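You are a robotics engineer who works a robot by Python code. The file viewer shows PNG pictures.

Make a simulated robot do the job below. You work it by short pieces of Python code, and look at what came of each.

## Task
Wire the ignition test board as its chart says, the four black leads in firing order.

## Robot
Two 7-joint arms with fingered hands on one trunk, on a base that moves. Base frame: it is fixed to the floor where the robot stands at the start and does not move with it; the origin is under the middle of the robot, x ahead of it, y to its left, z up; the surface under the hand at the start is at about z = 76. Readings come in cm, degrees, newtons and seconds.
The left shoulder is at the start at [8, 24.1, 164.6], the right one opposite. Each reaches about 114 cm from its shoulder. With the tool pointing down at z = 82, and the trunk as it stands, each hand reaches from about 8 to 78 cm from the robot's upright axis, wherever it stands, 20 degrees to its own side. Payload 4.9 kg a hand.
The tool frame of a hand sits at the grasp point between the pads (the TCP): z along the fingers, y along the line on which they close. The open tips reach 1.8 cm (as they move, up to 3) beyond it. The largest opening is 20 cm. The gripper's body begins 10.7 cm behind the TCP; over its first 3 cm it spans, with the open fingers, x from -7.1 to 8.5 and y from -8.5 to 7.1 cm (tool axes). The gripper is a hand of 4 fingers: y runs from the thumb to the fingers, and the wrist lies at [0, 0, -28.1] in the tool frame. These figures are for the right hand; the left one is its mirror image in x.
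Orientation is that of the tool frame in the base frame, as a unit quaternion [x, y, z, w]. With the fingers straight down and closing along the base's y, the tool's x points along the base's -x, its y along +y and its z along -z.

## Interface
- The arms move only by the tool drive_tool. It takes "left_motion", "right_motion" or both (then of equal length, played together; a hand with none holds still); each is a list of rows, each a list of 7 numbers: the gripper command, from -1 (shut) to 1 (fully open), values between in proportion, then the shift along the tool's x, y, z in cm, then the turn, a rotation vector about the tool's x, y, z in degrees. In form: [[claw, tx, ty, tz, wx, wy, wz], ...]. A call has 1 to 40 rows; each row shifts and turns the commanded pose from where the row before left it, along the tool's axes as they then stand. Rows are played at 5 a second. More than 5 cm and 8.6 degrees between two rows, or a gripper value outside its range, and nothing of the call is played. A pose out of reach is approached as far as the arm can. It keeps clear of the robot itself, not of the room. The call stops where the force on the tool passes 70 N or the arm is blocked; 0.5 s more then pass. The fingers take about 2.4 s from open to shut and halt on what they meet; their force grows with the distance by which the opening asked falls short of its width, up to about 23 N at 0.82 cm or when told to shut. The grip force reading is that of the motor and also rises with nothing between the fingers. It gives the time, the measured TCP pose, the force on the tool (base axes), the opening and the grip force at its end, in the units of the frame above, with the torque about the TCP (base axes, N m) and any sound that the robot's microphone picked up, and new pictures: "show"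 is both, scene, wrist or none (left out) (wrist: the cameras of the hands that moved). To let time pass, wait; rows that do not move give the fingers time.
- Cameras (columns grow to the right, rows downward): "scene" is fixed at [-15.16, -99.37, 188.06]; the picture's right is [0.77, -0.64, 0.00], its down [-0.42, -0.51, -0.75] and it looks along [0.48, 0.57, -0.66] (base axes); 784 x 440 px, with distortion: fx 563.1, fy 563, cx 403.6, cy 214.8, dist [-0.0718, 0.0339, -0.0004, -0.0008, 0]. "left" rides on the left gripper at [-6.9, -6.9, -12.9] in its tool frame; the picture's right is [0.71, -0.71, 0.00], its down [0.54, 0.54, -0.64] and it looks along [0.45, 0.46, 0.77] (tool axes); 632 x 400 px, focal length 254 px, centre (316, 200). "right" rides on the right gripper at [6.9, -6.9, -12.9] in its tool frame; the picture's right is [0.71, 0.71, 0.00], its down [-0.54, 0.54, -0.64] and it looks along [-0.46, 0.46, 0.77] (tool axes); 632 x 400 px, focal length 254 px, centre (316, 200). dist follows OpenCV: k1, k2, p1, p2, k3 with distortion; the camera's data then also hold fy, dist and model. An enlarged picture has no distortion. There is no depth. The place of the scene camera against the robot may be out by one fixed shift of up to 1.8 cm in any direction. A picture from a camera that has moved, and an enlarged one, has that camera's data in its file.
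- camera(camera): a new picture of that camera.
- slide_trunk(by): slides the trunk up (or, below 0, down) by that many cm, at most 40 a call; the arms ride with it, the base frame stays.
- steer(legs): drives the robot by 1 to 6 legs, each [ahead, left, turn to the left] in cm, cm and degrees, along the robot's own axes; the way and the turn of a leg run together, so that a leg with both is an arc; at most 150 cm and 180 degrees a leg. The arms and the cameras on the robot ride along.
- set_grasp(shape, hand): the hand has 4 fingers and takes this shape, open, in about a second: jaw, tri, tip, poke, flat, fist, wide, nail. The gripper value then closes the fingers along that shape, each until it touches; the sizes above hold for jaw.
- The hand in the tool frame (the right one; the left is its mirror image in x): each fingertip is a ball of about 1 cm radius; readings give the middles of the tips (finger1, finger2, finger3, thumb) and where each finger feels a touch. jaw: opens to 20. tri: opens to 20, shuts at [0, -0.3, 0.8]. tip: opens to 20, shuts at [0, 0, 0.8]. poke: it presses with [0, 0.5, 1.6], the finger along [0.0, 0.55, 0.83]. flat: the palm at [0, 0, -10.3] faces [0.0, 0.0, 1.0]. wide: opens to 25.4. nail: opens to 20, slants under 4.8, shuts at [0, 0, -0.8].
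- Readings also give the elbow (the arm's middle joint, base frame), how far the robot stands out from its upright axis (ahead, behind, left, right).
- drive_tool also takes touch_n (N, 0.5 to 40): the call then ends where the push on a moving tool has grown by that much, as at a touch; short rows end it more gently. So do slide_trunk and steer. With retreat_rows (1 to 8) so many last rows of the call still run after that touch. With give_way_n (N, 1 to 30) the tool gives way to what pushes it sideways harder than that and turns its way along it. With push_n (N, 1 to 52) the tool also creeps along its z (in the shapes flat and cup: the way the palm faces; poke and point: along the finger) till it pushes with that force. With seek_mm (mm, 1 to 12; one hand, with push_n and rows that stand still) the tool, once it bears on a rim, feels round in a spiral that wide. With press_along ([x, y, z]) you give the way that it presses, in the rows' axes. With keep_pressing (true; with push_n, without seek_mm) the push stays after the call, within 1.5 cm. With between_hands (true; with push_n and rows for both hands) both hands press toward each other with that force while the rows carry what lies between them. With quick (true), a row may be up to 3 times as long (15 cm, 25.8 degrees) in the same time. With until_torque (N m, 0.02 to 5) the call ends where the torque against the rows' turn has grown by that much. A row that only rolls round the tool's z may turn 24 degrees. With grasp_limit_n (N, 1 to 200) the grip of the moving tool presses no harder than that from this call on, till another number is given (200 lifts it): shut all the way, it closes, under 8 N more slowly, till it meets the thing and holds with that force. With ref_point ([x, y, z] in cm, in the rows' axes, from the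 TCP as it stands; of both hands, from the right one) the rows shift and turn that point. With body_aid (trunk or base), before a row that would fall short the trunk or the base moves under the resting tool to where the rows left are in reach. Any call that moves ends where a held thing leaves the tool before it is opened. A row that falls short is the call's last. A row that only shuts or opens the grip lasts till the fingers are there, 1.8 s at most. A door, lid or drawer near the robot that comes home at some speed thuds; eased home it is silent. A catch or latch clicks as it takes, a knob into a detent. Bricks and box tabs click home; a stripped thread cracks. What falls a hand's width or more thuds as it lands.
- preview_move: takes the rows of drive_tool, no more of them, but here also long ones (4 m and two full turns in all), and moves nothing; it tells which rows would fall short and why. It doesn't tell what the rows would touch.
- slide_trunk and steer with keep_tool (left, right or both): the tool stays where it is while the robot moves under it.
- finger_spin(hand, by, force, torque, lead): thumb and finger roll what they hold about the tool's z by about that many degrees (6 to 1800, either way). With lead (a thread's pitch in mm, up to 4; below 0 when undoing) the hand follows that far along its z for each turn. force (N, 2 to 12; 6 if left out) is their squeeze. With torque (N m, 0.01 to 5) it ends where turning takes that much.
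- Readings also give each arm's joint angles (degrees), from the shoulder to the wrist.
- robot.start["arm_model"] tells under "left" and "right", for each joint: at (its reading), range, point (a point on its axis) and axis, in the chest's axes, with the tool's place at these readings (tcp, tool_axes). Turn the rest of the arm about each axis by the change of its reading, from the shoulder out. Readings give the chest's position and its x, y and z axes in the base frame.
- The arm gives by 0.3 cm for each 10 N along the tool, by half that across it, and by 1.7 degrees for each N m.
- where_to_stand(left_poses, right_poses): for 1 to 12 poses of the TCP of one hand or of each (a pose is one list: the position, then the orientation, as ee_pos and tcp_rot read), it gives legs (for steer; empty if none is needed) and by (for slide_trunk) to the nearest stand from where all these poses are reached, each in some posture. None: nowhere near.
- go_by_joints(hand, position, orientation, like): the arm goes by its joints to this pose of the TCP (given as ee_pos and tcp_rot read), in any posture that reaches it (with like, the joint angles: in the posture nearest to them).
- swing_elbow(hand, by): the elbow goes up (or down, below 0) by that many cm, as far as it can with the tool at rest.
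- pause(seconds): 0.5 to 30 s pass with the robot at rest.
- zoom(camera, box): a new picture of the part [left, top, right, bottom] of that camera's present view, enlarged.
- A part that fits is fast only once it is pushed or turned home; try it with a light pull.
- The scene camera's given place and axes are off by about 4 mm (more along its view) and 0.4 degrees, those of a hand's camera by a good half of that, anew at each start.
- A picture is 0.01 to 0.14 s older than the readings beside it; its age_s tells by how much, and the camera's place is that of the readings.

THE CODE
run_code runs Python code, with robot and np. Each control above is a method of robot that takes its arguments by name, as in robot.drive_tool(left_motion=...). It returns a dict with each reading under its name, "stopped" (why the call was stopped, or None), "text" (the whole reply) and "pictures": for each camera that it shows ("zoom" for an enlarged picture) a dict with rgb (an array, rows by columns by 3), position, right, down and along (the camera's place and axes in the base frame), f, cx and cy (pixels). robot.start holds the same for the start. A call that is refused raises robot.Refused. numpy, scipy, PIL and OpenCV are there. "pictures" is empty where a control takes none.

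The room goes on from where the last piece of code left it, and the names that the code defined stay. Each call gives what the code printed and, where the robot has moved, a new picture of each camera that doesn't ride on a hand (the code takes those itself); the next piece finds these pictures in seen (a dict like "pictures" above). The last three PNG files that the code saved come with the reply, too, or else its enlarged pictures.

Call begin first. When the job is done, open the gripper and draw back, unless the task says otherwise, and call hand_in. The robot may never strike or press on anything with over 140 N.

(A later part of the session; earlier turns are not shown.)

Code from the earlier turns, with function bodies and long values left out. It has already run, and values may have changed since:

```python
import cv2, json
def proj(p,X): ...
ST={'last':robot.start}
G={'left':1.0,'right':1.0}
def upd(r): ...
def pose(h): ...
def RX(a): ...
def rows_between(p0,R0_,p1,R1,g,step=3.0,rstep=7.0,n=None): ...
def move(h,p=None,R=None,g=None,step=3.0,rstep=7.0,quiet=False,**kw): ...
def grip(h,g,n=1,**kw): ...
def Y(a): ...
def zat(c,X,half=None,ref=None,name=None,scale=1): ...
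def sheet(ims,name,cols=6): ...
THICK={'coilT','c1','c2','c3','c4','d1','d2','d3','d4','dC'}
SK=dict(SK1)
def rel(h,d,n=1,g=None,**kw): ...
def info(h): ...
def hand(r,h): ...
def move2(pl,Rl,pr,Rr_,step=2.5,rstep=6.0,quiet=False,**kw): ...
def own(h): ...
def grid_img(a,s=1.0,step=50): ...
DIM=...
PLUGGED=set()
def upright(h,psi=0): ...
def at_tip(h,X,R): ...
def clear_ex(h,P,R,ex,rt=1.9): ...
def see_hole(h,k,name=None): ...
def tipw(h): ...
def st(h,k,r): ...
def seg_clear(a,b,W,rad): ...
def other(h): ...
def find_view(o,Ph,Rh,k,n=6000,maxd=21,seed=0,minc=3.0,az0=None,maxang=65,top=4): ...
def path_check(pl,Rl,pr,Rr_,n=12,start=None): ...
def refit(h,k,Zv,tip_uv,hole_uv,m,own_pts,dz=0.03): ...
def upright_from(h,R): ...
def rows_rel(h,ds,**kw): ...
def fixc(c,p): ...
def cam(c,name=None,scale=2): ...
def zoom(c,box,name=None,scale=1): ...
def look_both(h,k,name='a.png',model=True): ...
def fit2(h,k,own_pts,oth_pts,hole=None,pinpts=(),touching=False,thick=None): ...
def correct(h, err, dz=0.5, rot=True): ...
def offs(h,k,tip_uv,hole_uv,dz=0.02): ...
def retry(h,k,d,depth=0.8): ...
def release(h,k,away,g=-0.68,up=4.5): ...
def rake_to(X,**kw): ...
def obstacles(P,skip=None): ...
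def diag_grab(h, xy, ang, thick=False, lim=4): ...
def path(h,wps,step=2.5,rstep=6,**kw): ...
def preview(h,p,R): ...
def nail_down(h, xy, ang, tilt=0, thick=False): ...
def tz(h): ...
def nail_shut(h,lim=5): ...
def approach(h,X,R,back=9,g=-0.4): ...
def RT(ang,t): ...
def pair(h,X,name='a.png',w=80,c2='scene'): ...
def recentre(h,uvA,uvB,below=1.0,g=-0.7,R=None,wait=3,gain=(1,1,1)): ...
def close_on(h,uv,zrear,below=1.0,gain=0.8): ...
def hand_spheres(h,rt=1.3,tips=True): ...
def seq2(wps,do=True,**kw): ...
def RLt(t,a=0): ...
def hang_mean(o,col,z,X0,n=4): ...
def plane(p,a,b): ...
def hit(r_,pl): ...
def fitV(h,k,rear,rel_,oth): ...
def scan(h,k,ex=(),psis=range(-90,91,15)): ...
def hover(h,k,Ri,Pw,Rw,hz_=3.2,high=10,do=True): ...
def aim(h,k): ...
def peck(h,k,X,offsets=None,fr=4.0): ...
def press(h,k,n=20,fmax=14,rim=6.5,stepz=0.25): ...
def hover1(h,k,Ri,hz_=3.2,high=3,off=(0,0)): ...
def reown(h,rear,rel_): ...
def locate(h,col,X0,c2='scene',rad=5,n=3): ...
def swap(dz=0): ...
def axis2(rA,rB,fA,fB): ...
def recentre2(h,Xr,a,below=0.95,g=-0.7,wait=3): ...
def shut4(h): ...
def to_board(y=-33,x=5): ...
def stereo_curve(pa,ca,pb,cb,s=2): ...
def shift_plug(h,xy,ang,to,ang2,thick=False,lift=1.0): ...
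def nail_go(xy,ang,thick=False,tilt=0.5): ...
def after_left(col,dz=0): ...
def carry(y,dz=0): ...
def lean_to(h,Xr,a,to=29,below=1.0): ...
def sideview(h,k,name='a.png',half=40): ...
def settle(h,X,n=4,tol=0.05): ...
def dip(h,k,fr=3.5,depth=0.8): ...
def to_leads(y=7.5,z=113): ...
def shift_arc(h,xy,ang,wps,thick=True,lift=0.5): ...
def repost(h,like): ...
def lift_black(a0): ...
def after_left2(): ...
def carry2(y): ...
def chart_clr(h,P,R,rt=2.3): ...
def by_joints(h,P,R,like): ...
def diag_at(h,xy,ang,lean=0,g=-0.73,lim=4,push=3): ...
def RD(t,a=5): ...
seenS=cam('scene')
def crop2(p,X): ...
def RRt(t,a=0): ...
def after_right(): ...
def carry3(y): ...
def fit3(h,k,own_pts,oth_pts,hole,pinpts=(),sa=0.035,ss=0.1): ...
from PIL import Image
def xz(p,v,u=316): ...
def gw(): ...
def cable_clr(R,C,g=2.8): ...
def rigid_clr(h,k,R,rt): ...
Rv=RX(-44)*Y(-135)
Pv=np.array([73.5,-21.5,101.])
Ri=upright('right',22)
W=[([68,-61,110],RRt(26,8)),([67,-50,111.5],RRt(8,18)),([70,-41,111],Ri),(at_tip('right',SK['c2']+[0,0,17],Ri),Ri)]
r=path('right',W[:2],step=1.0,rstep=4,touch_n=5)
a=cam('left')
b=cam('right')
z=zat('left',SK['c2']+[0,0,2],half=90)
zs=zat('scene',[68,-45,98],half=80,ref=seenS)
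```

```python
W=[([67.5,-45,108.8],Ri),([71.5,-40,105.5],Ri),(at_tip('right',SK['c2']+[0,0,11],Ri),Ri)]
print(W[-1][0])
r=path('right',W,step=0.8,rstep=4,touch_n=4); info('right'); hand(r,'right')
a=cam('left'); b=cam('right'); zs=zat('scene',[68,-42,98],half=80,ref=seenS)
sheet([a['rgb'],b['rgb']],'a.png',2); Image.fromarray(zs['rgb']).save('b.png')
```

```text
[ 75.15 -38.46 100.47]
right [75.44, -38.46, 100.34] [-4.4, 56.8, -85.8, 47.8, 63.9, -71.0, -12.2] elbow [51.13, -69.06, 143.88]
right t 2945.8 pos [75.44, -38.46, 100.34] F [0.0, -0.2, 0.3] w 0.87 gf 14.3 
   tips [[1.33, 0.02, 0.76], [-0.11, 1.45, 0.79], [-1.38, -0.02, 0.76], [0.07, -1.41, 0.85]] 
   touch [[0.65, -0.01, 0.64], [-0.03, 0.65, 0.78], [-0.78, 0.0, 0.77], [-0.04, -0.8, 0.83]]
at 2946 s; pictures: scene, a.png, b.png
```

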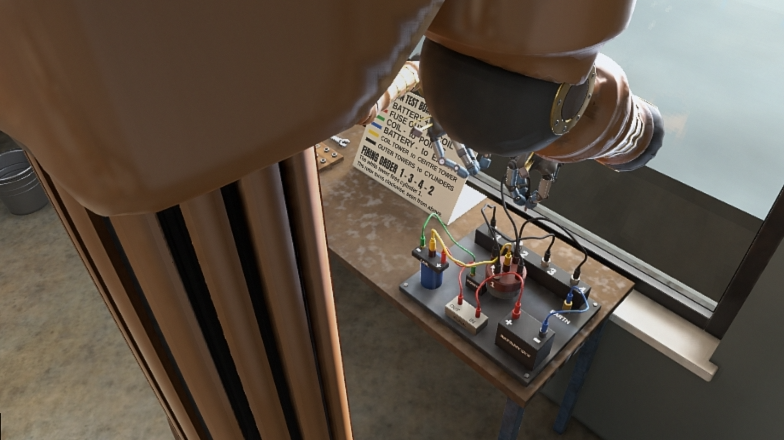

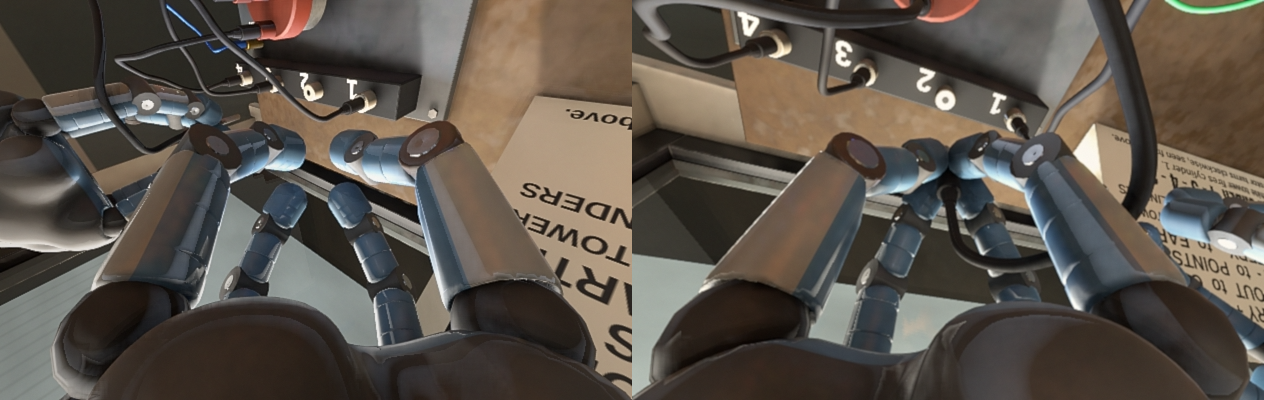

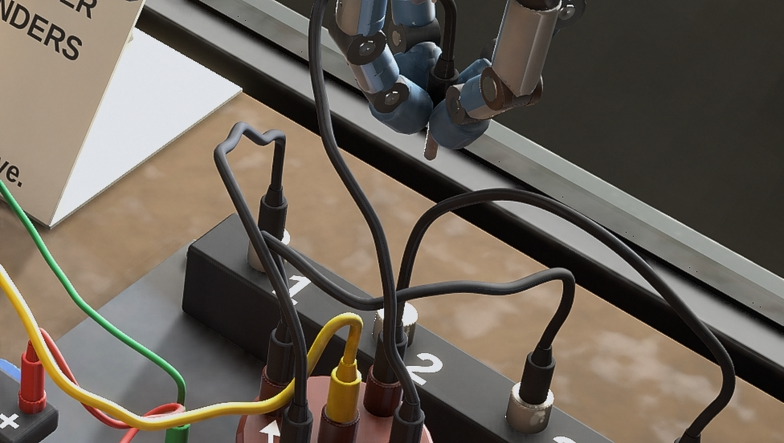

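```python
b=ST['last']['robot x, y, heading']; print(b,ST['last']['chest position'])
r=upd(robot.steer(legs=[[0.3,8,0]],keep_tool='both')); print(r['robot x, y, heading'],r['stopped']); info('left'); info('right')
r=upd(robot.slide_trunk(by=-6,keep_tool='both')); print(r['chest position'],r['stopped']); info('left'); info('right'); hand(r,'right')
p0,R0=pose('right'); print(robot.preview_move(right_motion=rows_between(p0,R0,at_tip('right',SK['c2']+[0,0,-3.5],Ri),Ri,-1,3,7))['text'])
```

```text
[5.97, -52.27, 0.5] [6.74, -51.86, 168.19]
[6.15, -44.39, 0.2] None
left [73.54, -21.33, 100.89] [27.7, 22.6, -17.1, 64.2, 49.6, -95.3, -56.8] elbow [32.99, -11.23, 128.46]
right [75.34, -38.6, 100.27] [9.0, 55.0, -90.1, 60.3, 60.6, -73.2, -11.7] elbow [50.88, -69.64, 142.46]
[6.89, -43.81, 162.23] None
left [73.54, -21.3, 100.9] [28.4, 21.8, -16.9, 73.8, 50.2, -101.5, -50.7] elbow [32.4, -11.4, 122.11]
right [75.34, -38.65, 100.32] [12.4, 57.9, -89.6, 68.8, 61.4, -79.0, -8.2] elbow [52.07, -71.7, 138.73]
right t 2949.8 pos [75.34, -38.65, 100.32] F [-0.4, -0.5, 0.2] w 0.87 gf 14.3 
   tips [[1.33, 0.02, 0.76], [-0.11, 1.45, 0.79], [-1.38, -0.02, 0.76], [0.07, -1.41, 0.85]] 
   touch [[0.74, -0.06, 0.7], [-0.03, 0.68, 0.77], [-0.86, -0.11, 0.82], [-0.02, -0.83, 0.8]]  
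every row is in reach
right fingertips at the last pose, as now bent (base frame): [[73.8, -37.8, 85.3], [75.7, -37.1, 85.2], [76.4, -38.9, 85.1], [74.6, -39.6, 85.1]]
at 2950 s; pictures: scene
```

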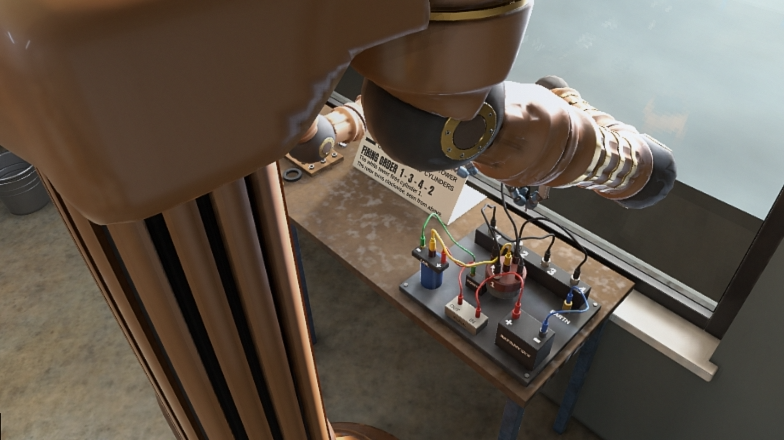

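```python
Pi=at_tip('right',SK['c2']+[0,0,3.0],Ri)
r=move('right',Pi,Ri,step=0.8,rstep=4,touch_n=5); info('right')
X,s=aim('right','c2')
a=cam('left'); b=cam('right'); zs=zat('scene',[70,-41,94],half=80,ref=seenS)
sheet([a['rgb'],b['rgb']],'b.png',2); Image.fromarray(zs['rgb']).save('c.png')
```

```text
right t=2955.7 pos [75.26, -38.47, 92.45] F [0.2, -0.4, -0.4] w 0.87 gf 13.8 stop: None
   err [ 0.11 -0.01 -0.02] 0.1 deg
right [75.26, -38.47, 92.45] [7.5, 53.9, -89.7, 57.3, 60.5, -71.7, -12.5] elbow [50.74, -68.69, 136.03]
hole c2 [ 75.28 -38.56  84.91] off [ 0.14 -0.05  0.  ] score 88 tip [ 75.26 -38.53  87.89]
at 2957 s; pictures: scene, a.png, b.png, c.png
```

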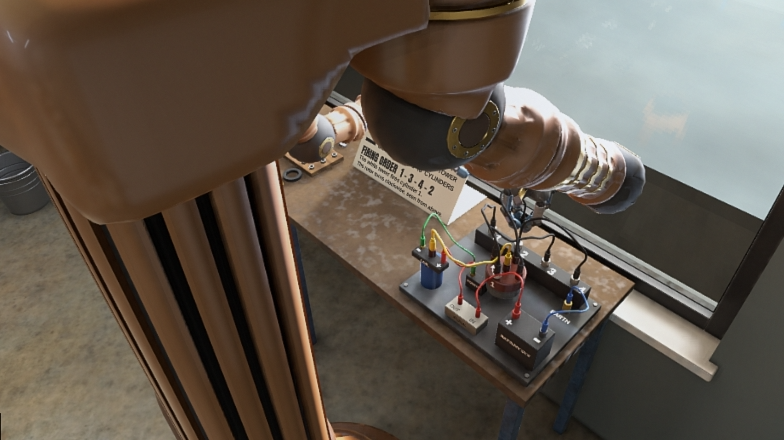

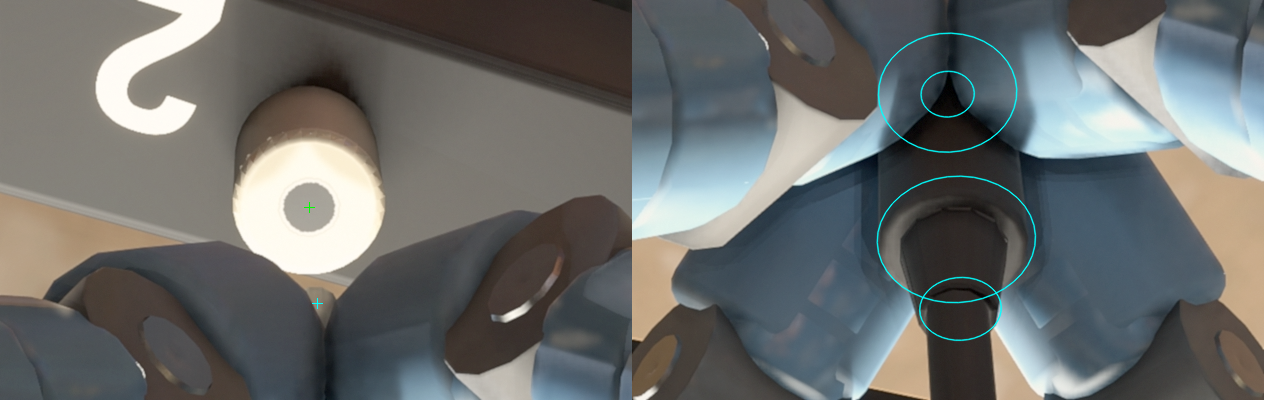

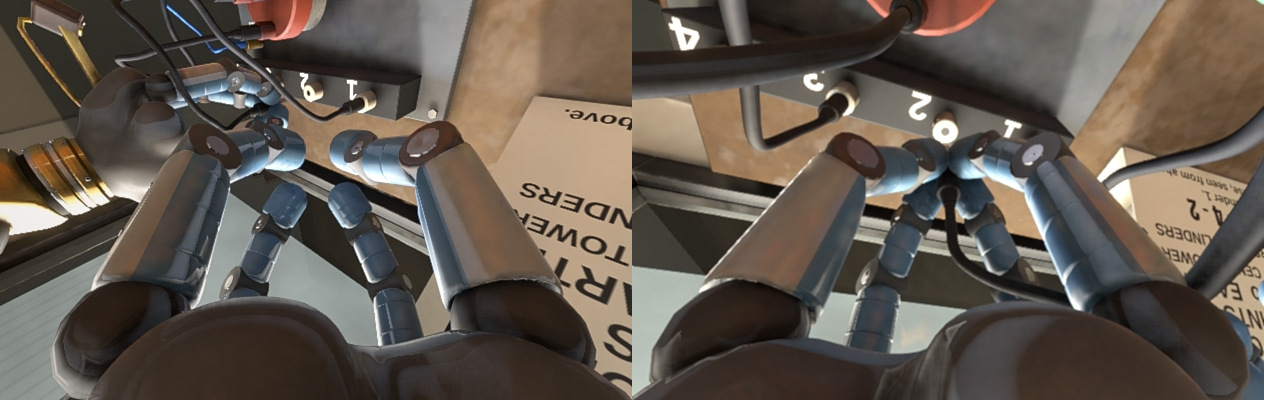

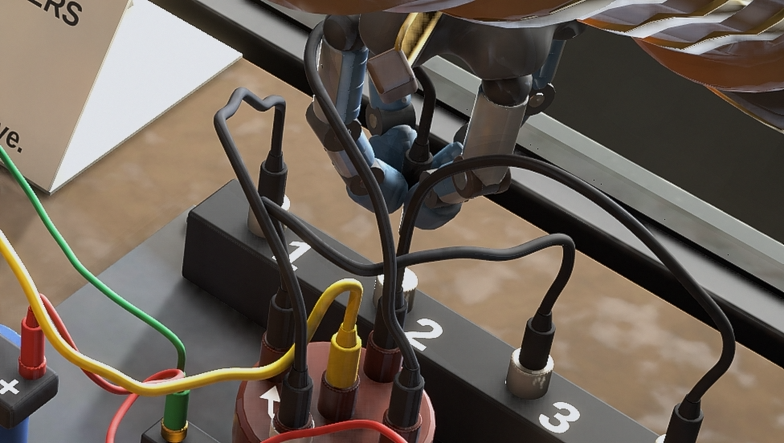

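```python
SK['c2']=SK['c2']+np.array([0.12,-0.04,0])
e=tipw('right')-SK['c2']
r=rel('right',[-e[0],-e[1],0.75-e[2]],5,touch_n=4); grip('right',-1,2)
m=look_both('right','c2'); hand(ST['last'],'right'); print(tipw('right')-SK['c2'])
big=cv2.resize(m['q']['rgb'][100:300,160:476],None,fx=4,fy=4,interpolation=cv2.INTER_CUBIC)
Image.fromarray(big).save('b.png')
```

```text
right t 2960.8 pos [75.16, -38.47, 90.21] F [0.3, -0.6, -0.4] w 0.87 gf 14.1 
   tips [[1.33, 0.02, 0.76], [-0.11, 1.45, 0.79], [-1.38, -0.02, 0.76], [0.07, -1.41, 0.85]] 
   touch [[0.74, -0.07, 0.68], [0.14, 0.76, 0.85], [-0.84, 0.09, 0.83], [-0.07, -0.86, 0.8]]  
[-0.11  0.02  0.74]
at 2961 s; pictures: scene, a.png, b.png
```

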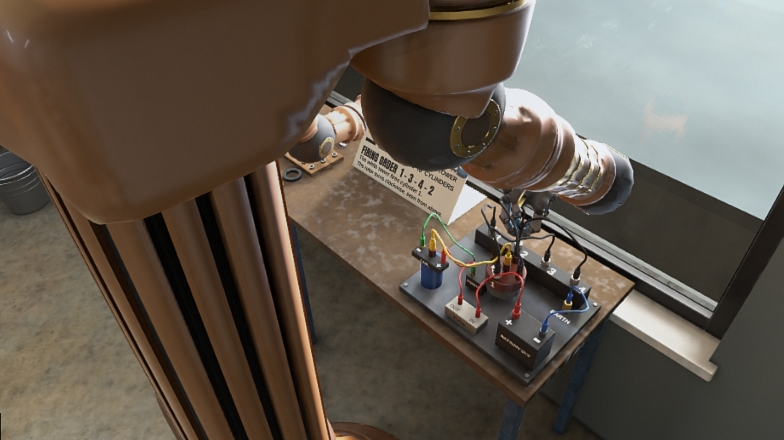

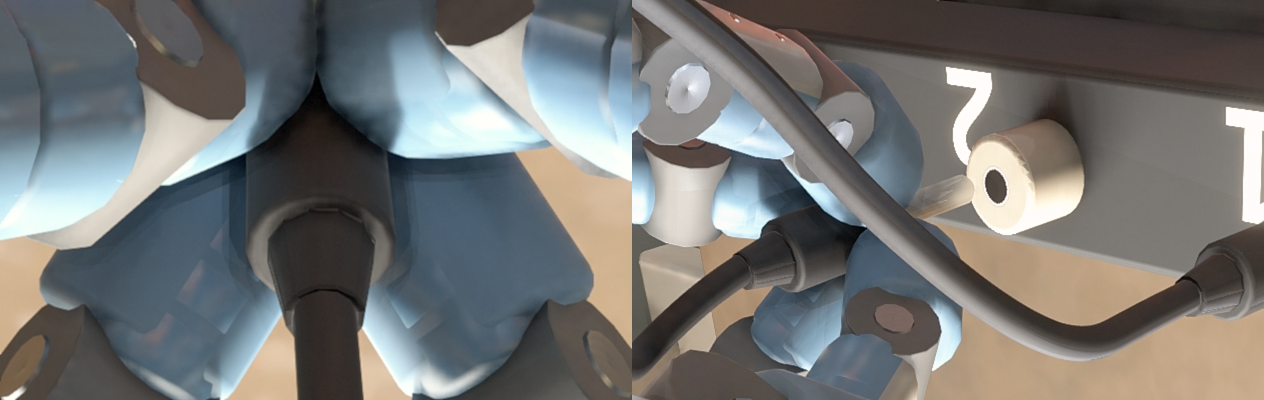

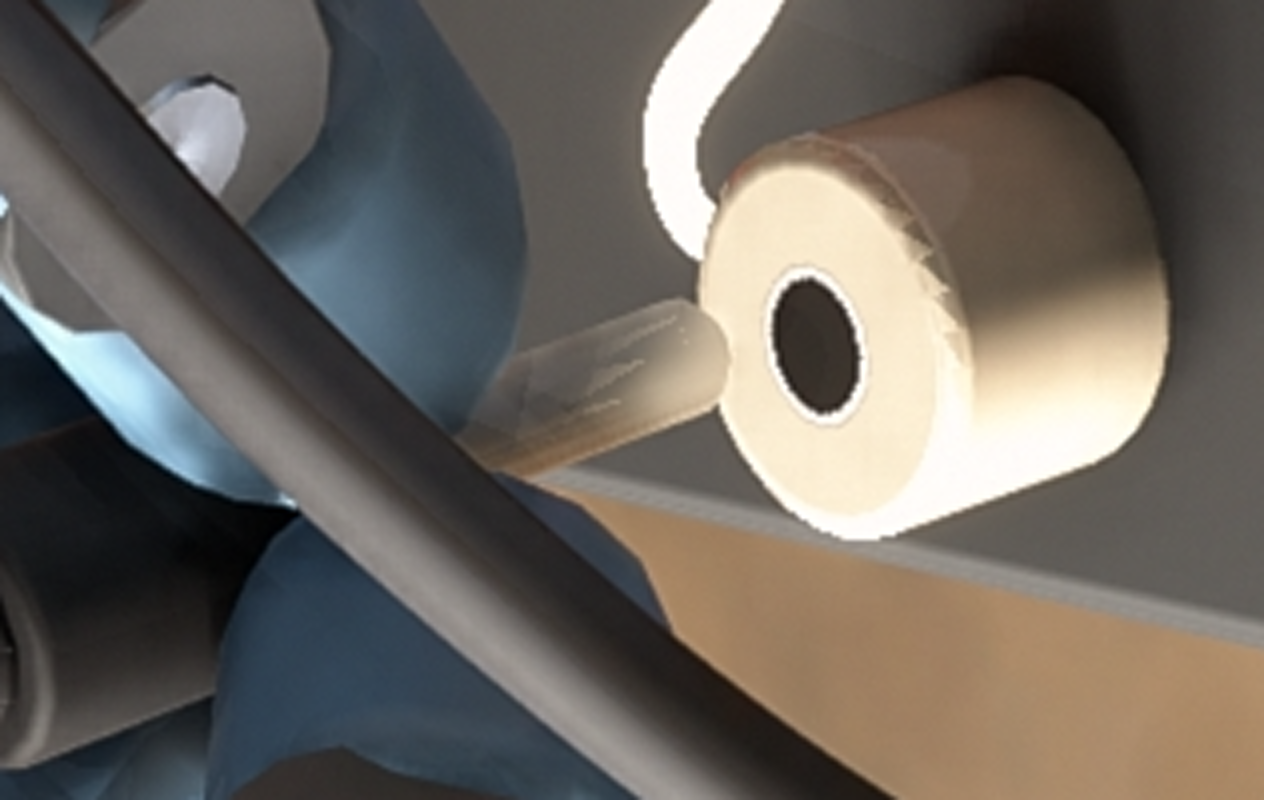

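```python
err=fit2('right','c2',dict(rear=(320,248),rel=(324,309)),dict(tip=(335,187.3),rear=(150,256),rel=(111,271)),hole=(364.3,186.3),pinpts=[(295,202)])
correct('right',err,dz=0.3); grip('right',-1,3)
m=look_both('right','c2'); print(tipw('right')-SK['c2'])
big=cv2.resize(m['q']['rgb'][100:300,160:476],None,fx=4,fy=4,interpolation=cv2.INTER_CUBIC)
Image.fromarray(big).save('b.png')
```

```text
right sh [-0.15 -0.12  1.78] tilt in hand 2.9 world axis [0.02 0.03 1.  ] tip-hole [-0.1  -0.19  0.71] dq [ 0.    0.11 -0.17] dh [ 0.02 -0.05  0.03] maxres 1.5 finger clr [-0.08 -0.1  -0.17 -0.27]
[-0.07  0.15  0.19]
at 2965 s; pictures: scene, a.png, b.png
```

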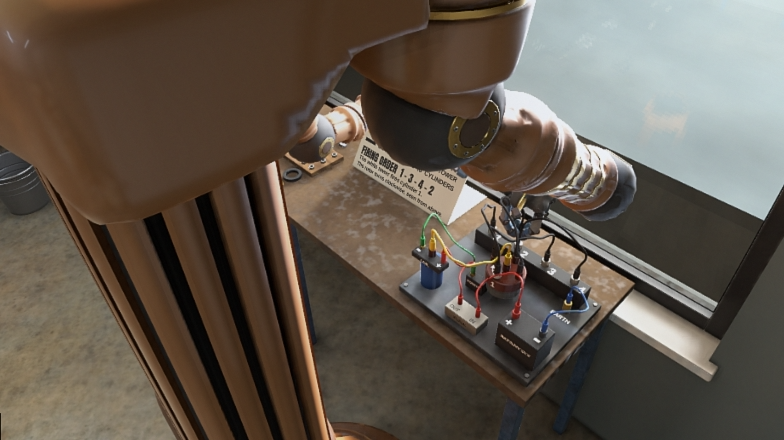

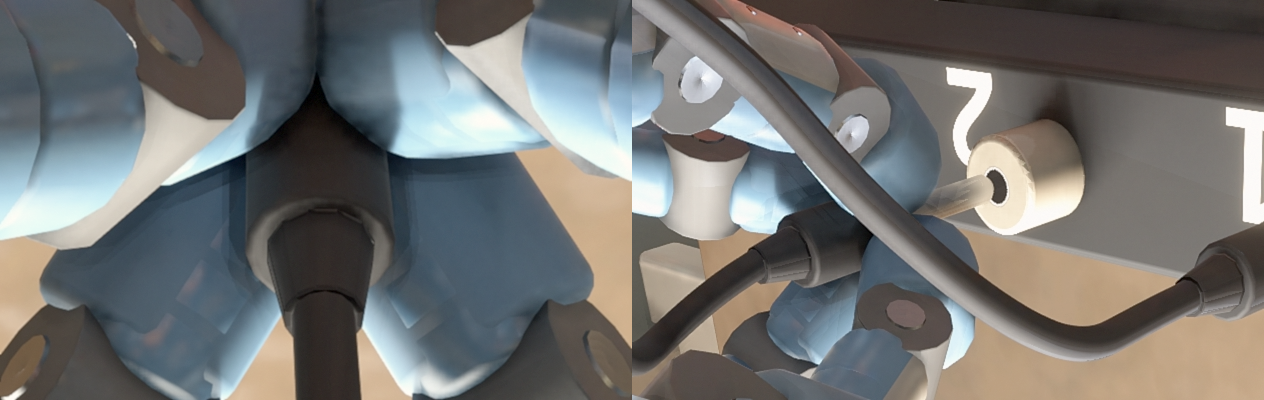

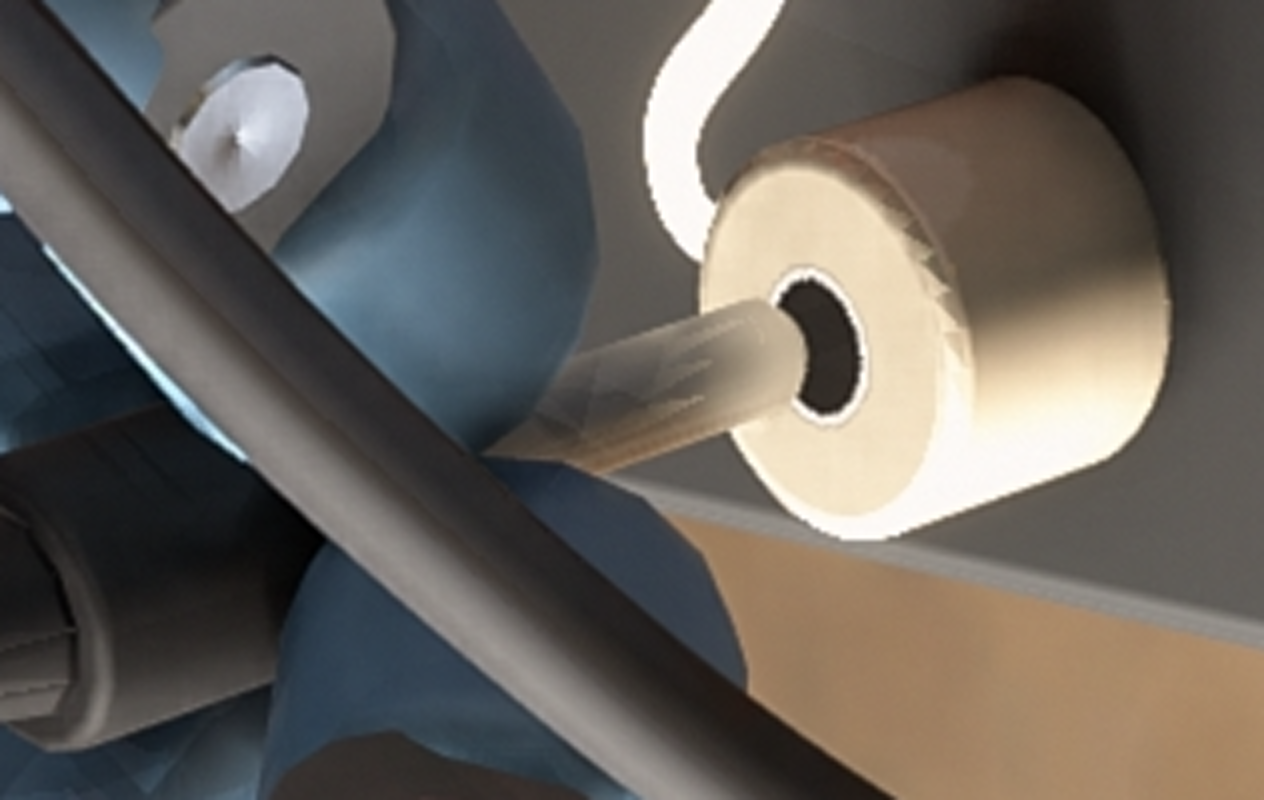

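```python
rel('right',[0.07,0,0],1)
ok=dip('right','c2'); print(ok)
if ok:
    snap=press('right','c2',n=24,stepz=0.3); print(snap)
m=look_both('right','c2'); hand(ST['last'],'right')
```

```text
dip [ 0.13  0.11 -0.86] F [1.8, -2.6, 1.2]
True
-1.26:2 | -1.39:5 | -1.44:10 | -1.51:12 | -2.08:7 | -2.21:12 | -2.27:18 | -2.40:23 | -2.82:16 | -3.14:17 | -3.24:22 heard: snap F [-2.1, -4.6, 21.5] 
True
right t 2983.7 pos [75.27, -38.56, 86.3] F [-2.1, -4.6, 21.5] w 1.01 gf 19.6 
   tips [[1.4, -0.13, 0.72], [-0.02, 1.29, 0.87], [-1.41, 0.0, 0.71], [0.07, -1.41, 0.85]] 
   touch [[0.74, -0.07, 0.65], [-0.07, 0.67, 0.83], [-0.73, 0.03, 0.94], [0.09, -0.8, 0.84]]  ['heard: snap']
at 2984 s; pictures: scene, a.png
```

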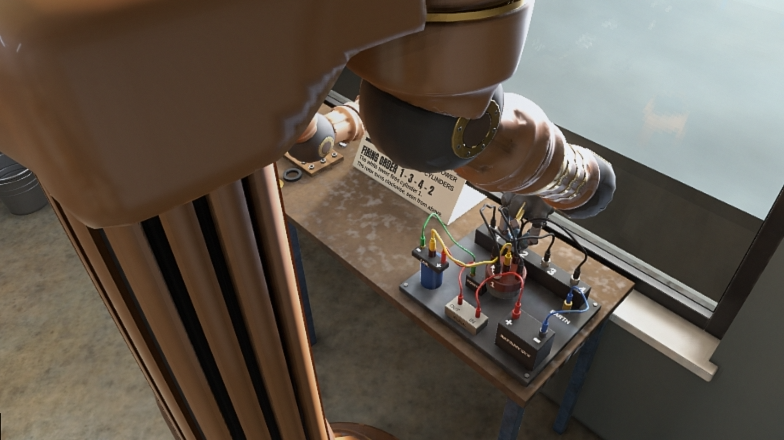

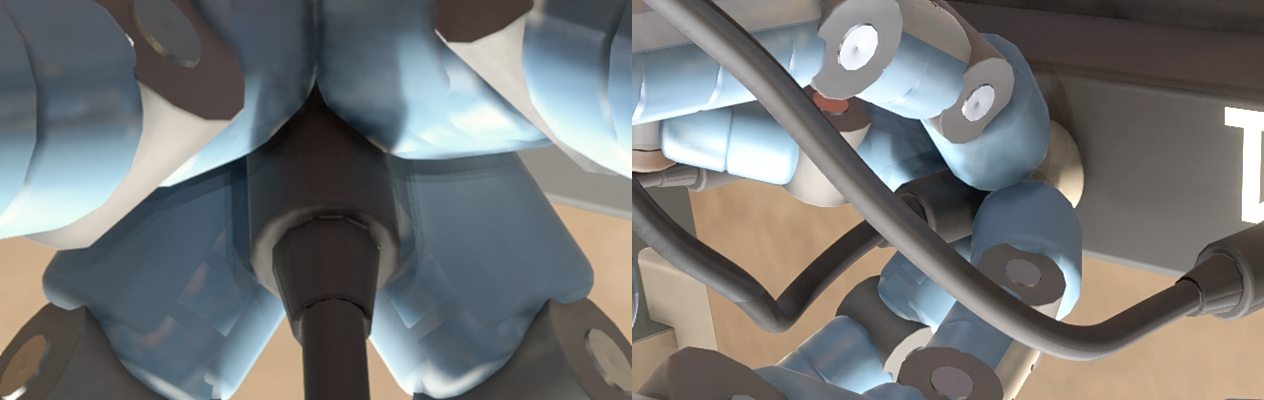

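```python
h='right'
F=ST['last'][h+'_wrist_force']
r=rows_rel(h,[[-0.02,-0.03,max(0,F[2]-3)*0.03/2]]*2+[[0,0,0]])
r=grip(h,-0.72,6)
for i in range(2):
    if not r.get(h+'_touch'): break
    r=grip(h,-0.72,4)
hand(r,h); PLUGGED.add('c2')
r=rel(h,[0,0,5.0],8,touch_n=5); print(r['stopped']); hand(r,h)
a=cam('left'); b=cam('right'); z=zat('left',SK['c2']+[0,0,1.3]); zs=zat('scene',[70,-41,96],half=80,ref=seenS)
sheet([a['rgb'],b['rgb'],z['rgb'],zs['rgb'][20:420,76:708]],'a.png',2)
```

```text
right t 2987.4 pos [75.22, -38.47, 86.45] F [0.9, 0.4, 0.6] w 2.96 gf 0.1 
   tips [[2.38, -0.15, 0.74], [-0.09, 2.41, 0.77], [-2.46, 0.0, 0.79], [-0.05, -2.39, 0.8]] 
   touch None  
None
right t 2989.8 pos [75.01, -38.37, 90.97] F [1.0, -0.6, -1.9] w 2.94 gf 0.1 
   tips [[2.36, 0.02, 0.79], [-0.09, 2.41, 0.77], [-2.46, 0.0, 0.79], [-0.05, -2.39, 0.8]] 
   touch None
at 2990 s; pictures: scene, a.png
```

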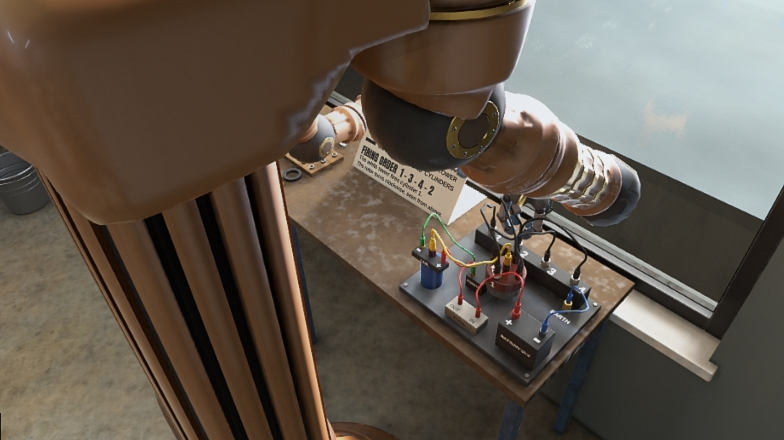

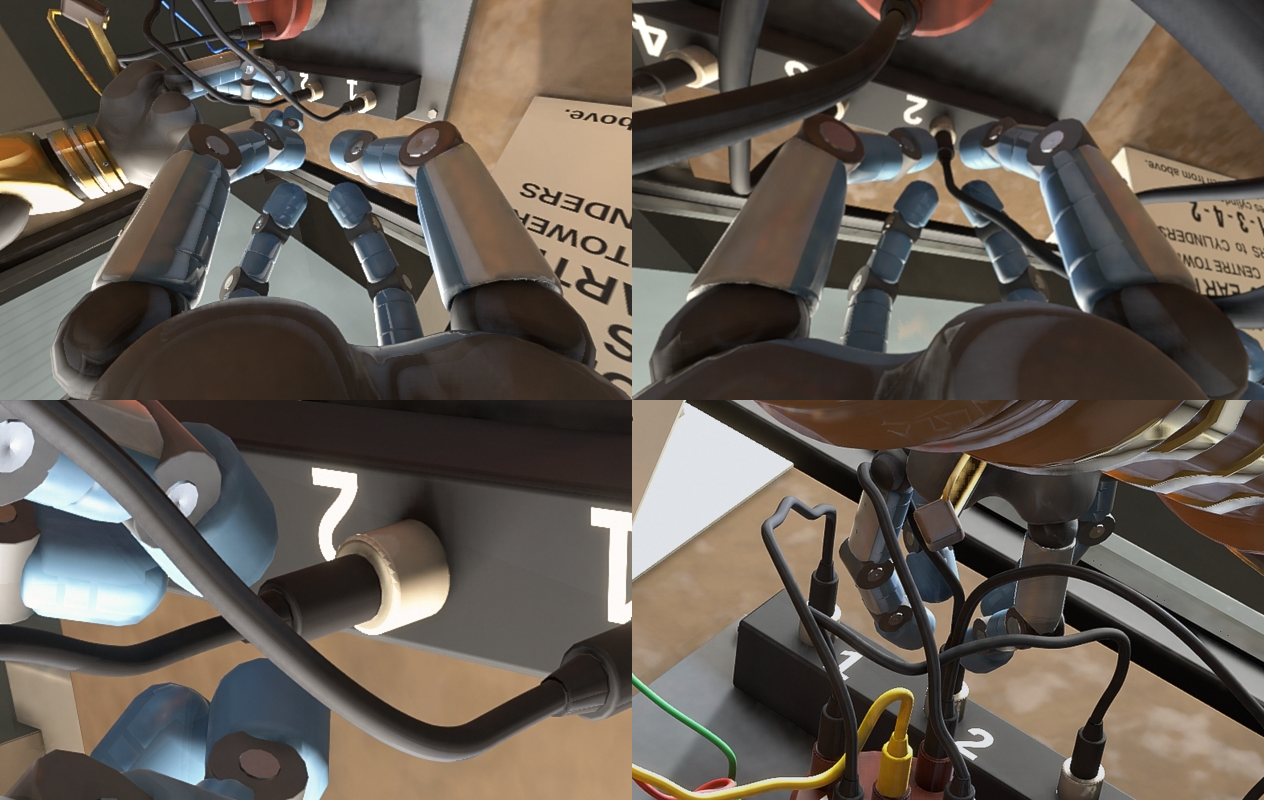

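```python
for d in ([0.8,-0.6,2.5],[1.0,-0.6,2.5],[0.5,-0.3,2.5]):
    r=rel('right',d,5,touch_n=3.5); grip('right',G['right'],2); F=ST['last']['right_wrist_force']; print(pose('right')[0],F,r['stopped'])
    if r['stopped'] or np.linalg.norm(F)>4: break
a=cam('left'); b=cam('right'); zs=zat('scene',[70,-41,98],half=80,ref=seenS)
sheet([a['rgb'],b['rgb']],'a.png',2); Image.fromarray(zs['rgb']).save('b.png')
```

```text
[ 75.79 -38.84  93.39] [-0.5, -0.7, -1.3] None
[ 76.85 -39.53  95.91] [-0.6, -0.4, -0.8] None
[ 77.33 -39.67  98.41] [0.9, 0.4, 1.1] None
at 2996 s; pictures: scene, a.png, b.png
```

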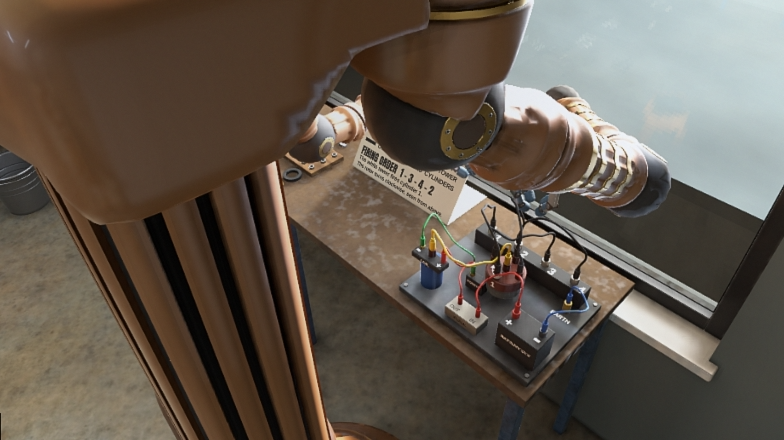

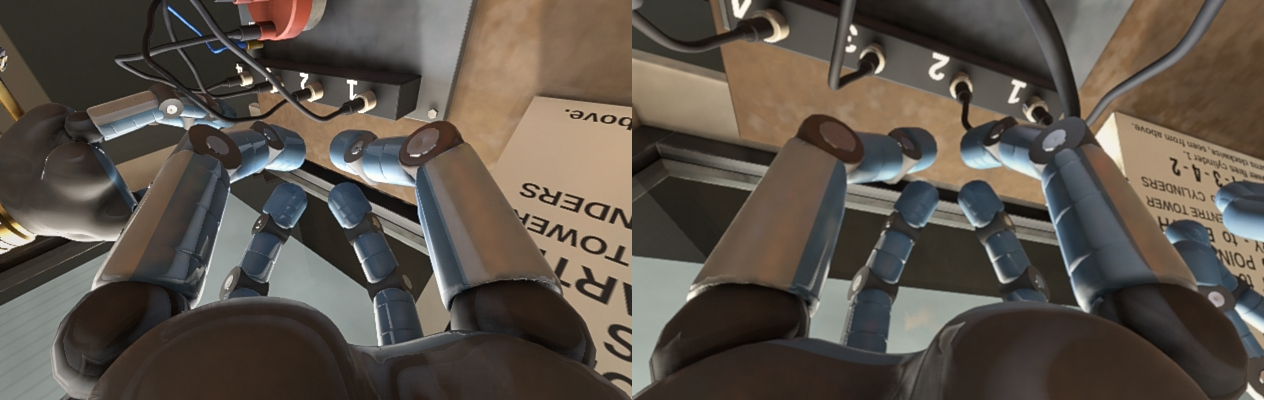

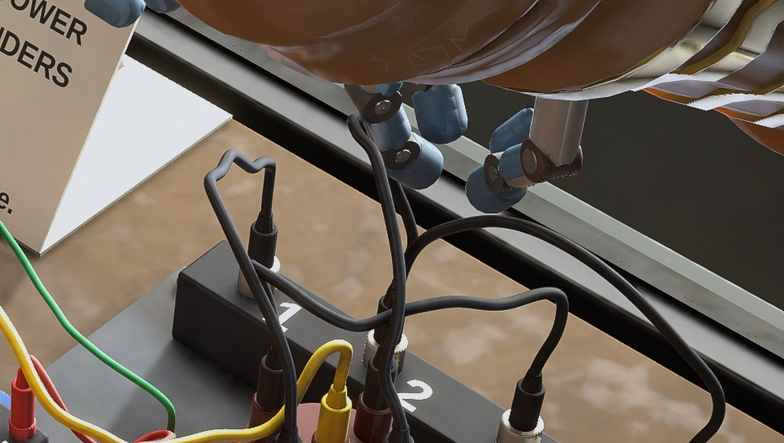

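```python
r=rel('right',[0.5,-1.5,11],10,touch_n=3.5); print(r['stopped'],ST['last']['right_wrist_force']); info('right')
r=move('left',[70,-23,108],RX(-38)*Y(-135),quiet=True,step=1.5,touch_n=6)
r=upd(robot.slide_trunk(by=4)); 
Pl=np.array([65,-27,113.]); Rl=RX(-34)*Y(-135); Pr=np.array([66,-60,112.]); Rr=RX(34)*Y(-45)
print(path_check(Pl,Rl,Pr,Rr))
r=move2(Pl,Rl,Pr,Rr,quiet=True,step=1.5,touch_n=6); info('left'); info('right')
G['left']=G['right']=0.6; grip('left',0.6,5); grip('right',0.6,5)
Cc=np.array([67,-44,88.])
pa=zat('left',Cc,half=130); pb=zat('right',Cc,half=130)
Image.fromarray(cv2.resize(pa['rgb'],None,fx=2,fy=2,interpolation=cv2.INTER_CUBIC)).save('a.png')
Image.fromarray(cv2.resize(pb['rgb'],None,fx=2,fy=2,interpolation=cv2.INTER_CUBIC)).save('b.png')
```

```text
None [0.1, 0.9, 0.0]
right [77.94, -41.24, 109.54] [17.7, 61.3, -84.8, 77.0, 62.9, -86.0, -8.5] elbow [52.96, -76.27, 141.09]
{'gap': 12.6, 'left': (16.1, 'chart'), 'right': (17.9, 'plug_d2'), 'maxd': np.float64(33.0)}
left [65.05, -26.98, 112.88] [26.9, 10.9, -19.8, 104.3, 41.3, -113.5, -35.4] elbow [25.37, -15.77, 122.91]
right [65.81, -60.05, 112.4] [69.4, 41.8, -91.9, 103.0, 71.4, -80.7, -14.5] elbow [28.58, -94.46, 132.89]
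at 3024 s; pictures: scene, a.png, b.png
```

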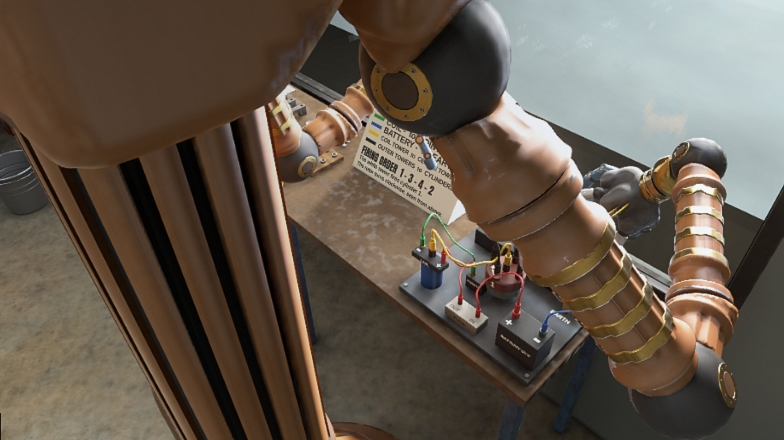

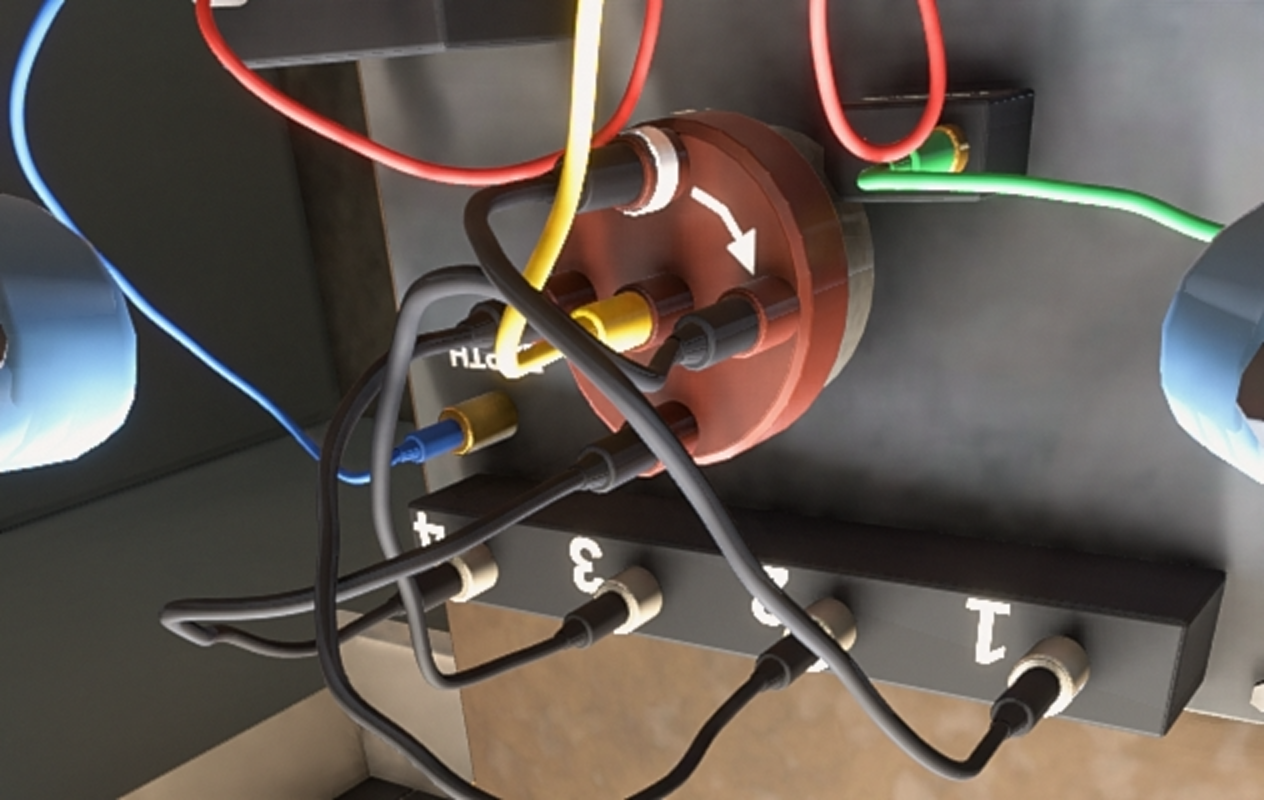

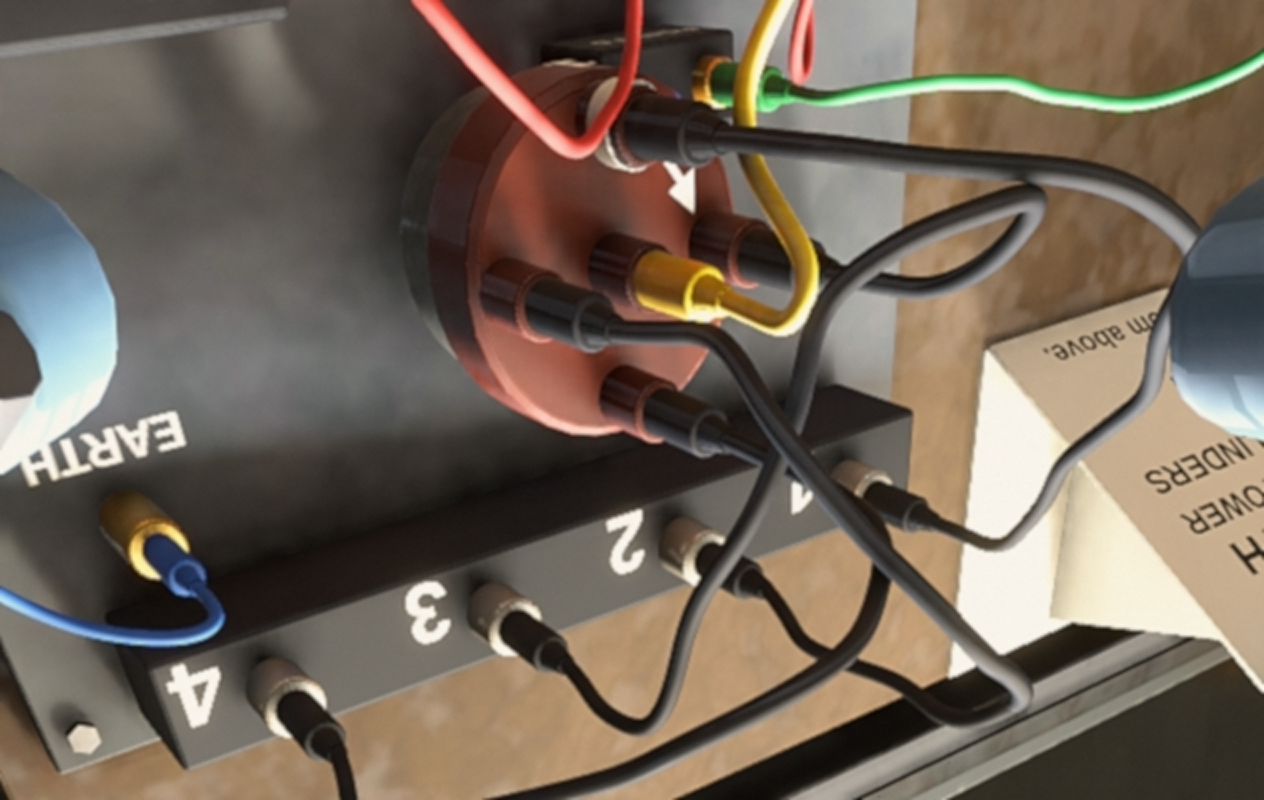

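```python
G['left']=G['right']=0.6
Pl=np.array([52,-22,113.]); Pr=np.array([52,-68,112.]); Rl=RX(-40)*Y(-135); Rr=RX(40)*Y(-45)
r=move2(Pl,Rl,Pr,Rr,quiet=True,step=2,touch_n=6); info('left'); info('right')
refs={h:cam(h) for h in ('left','right')}
def seat_tile(c,k,ref,s=210):
    D=DIM[k in THICK]; z=zat(c,SK[k]+[0,0,1.2],ref=ref); u,v=proj(z,SK[k]+[0,0,1.2])
    a=z['rgb'].copy()
    for hh in (0,D['rear']):
        pts=np.array([proj(z,SK[k]+[D['r']*np.cos(t),D['r']*np.sin(t),hh]) for t in np.linspace(0,2*np.pi,12,endpoint=False)])
    sc=np.linalg.norm(proj(z,SK[k]+[0.5,0,0])-proj(z,SK[k]-[0.5,0,0])); hw=int(max(60,3.2*max(sc,np.linalg.norm(proj(z,SK[k]+[0,0.5,0])-proj(z,SK[k]-[0,0.5,0])))))
    a=cv2.copyMakeBorder(a,400,400,400,400,cv2.BORDER_CONSTANT); u=int(np.clip(u,0,632))+400; v=int(np.clip(v,0,400))+400
    t=cv2.resize(a[v-hw:v+hw,u-hw:u+hw],(s,s),interpolation=cv2.INTER_CUBIC); cv2.putText(t,k,(3,16),cv2.FONT_HERSHEY_SIMPLEX,0.55,(0,255,255),1); return t
KS=['bat+','fin','fout','coil+','coil-','points','bat-','earth','coilT','dC','d1','c1','d3','c3','d4','c4','d2','c2']
for h,n in (('left','a.png'),('right','b.png')):
    T=[seat_tile(h,k,refs[h]) for k in KS]
    Image.fromarray(np.vstack([np.hstack(T[i:i+6]) for i in (0,6,12)])).save(n)
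```

```text
left [51.9, -22.1, 113.11] [106.7, 31.8, -107.8, 118.1, 69.7, -93.4, -25.9] elbow [11.17, 3.13, 127.57]
right [52.14, -67.95, 111.89] [100.5, 45.3, -111.4, 115.6, 78.6, -78.8, -25.0] elbow [12.44, -99.11, 133.72]
at 3031 s; pictures: scene, a.png, b.png
```

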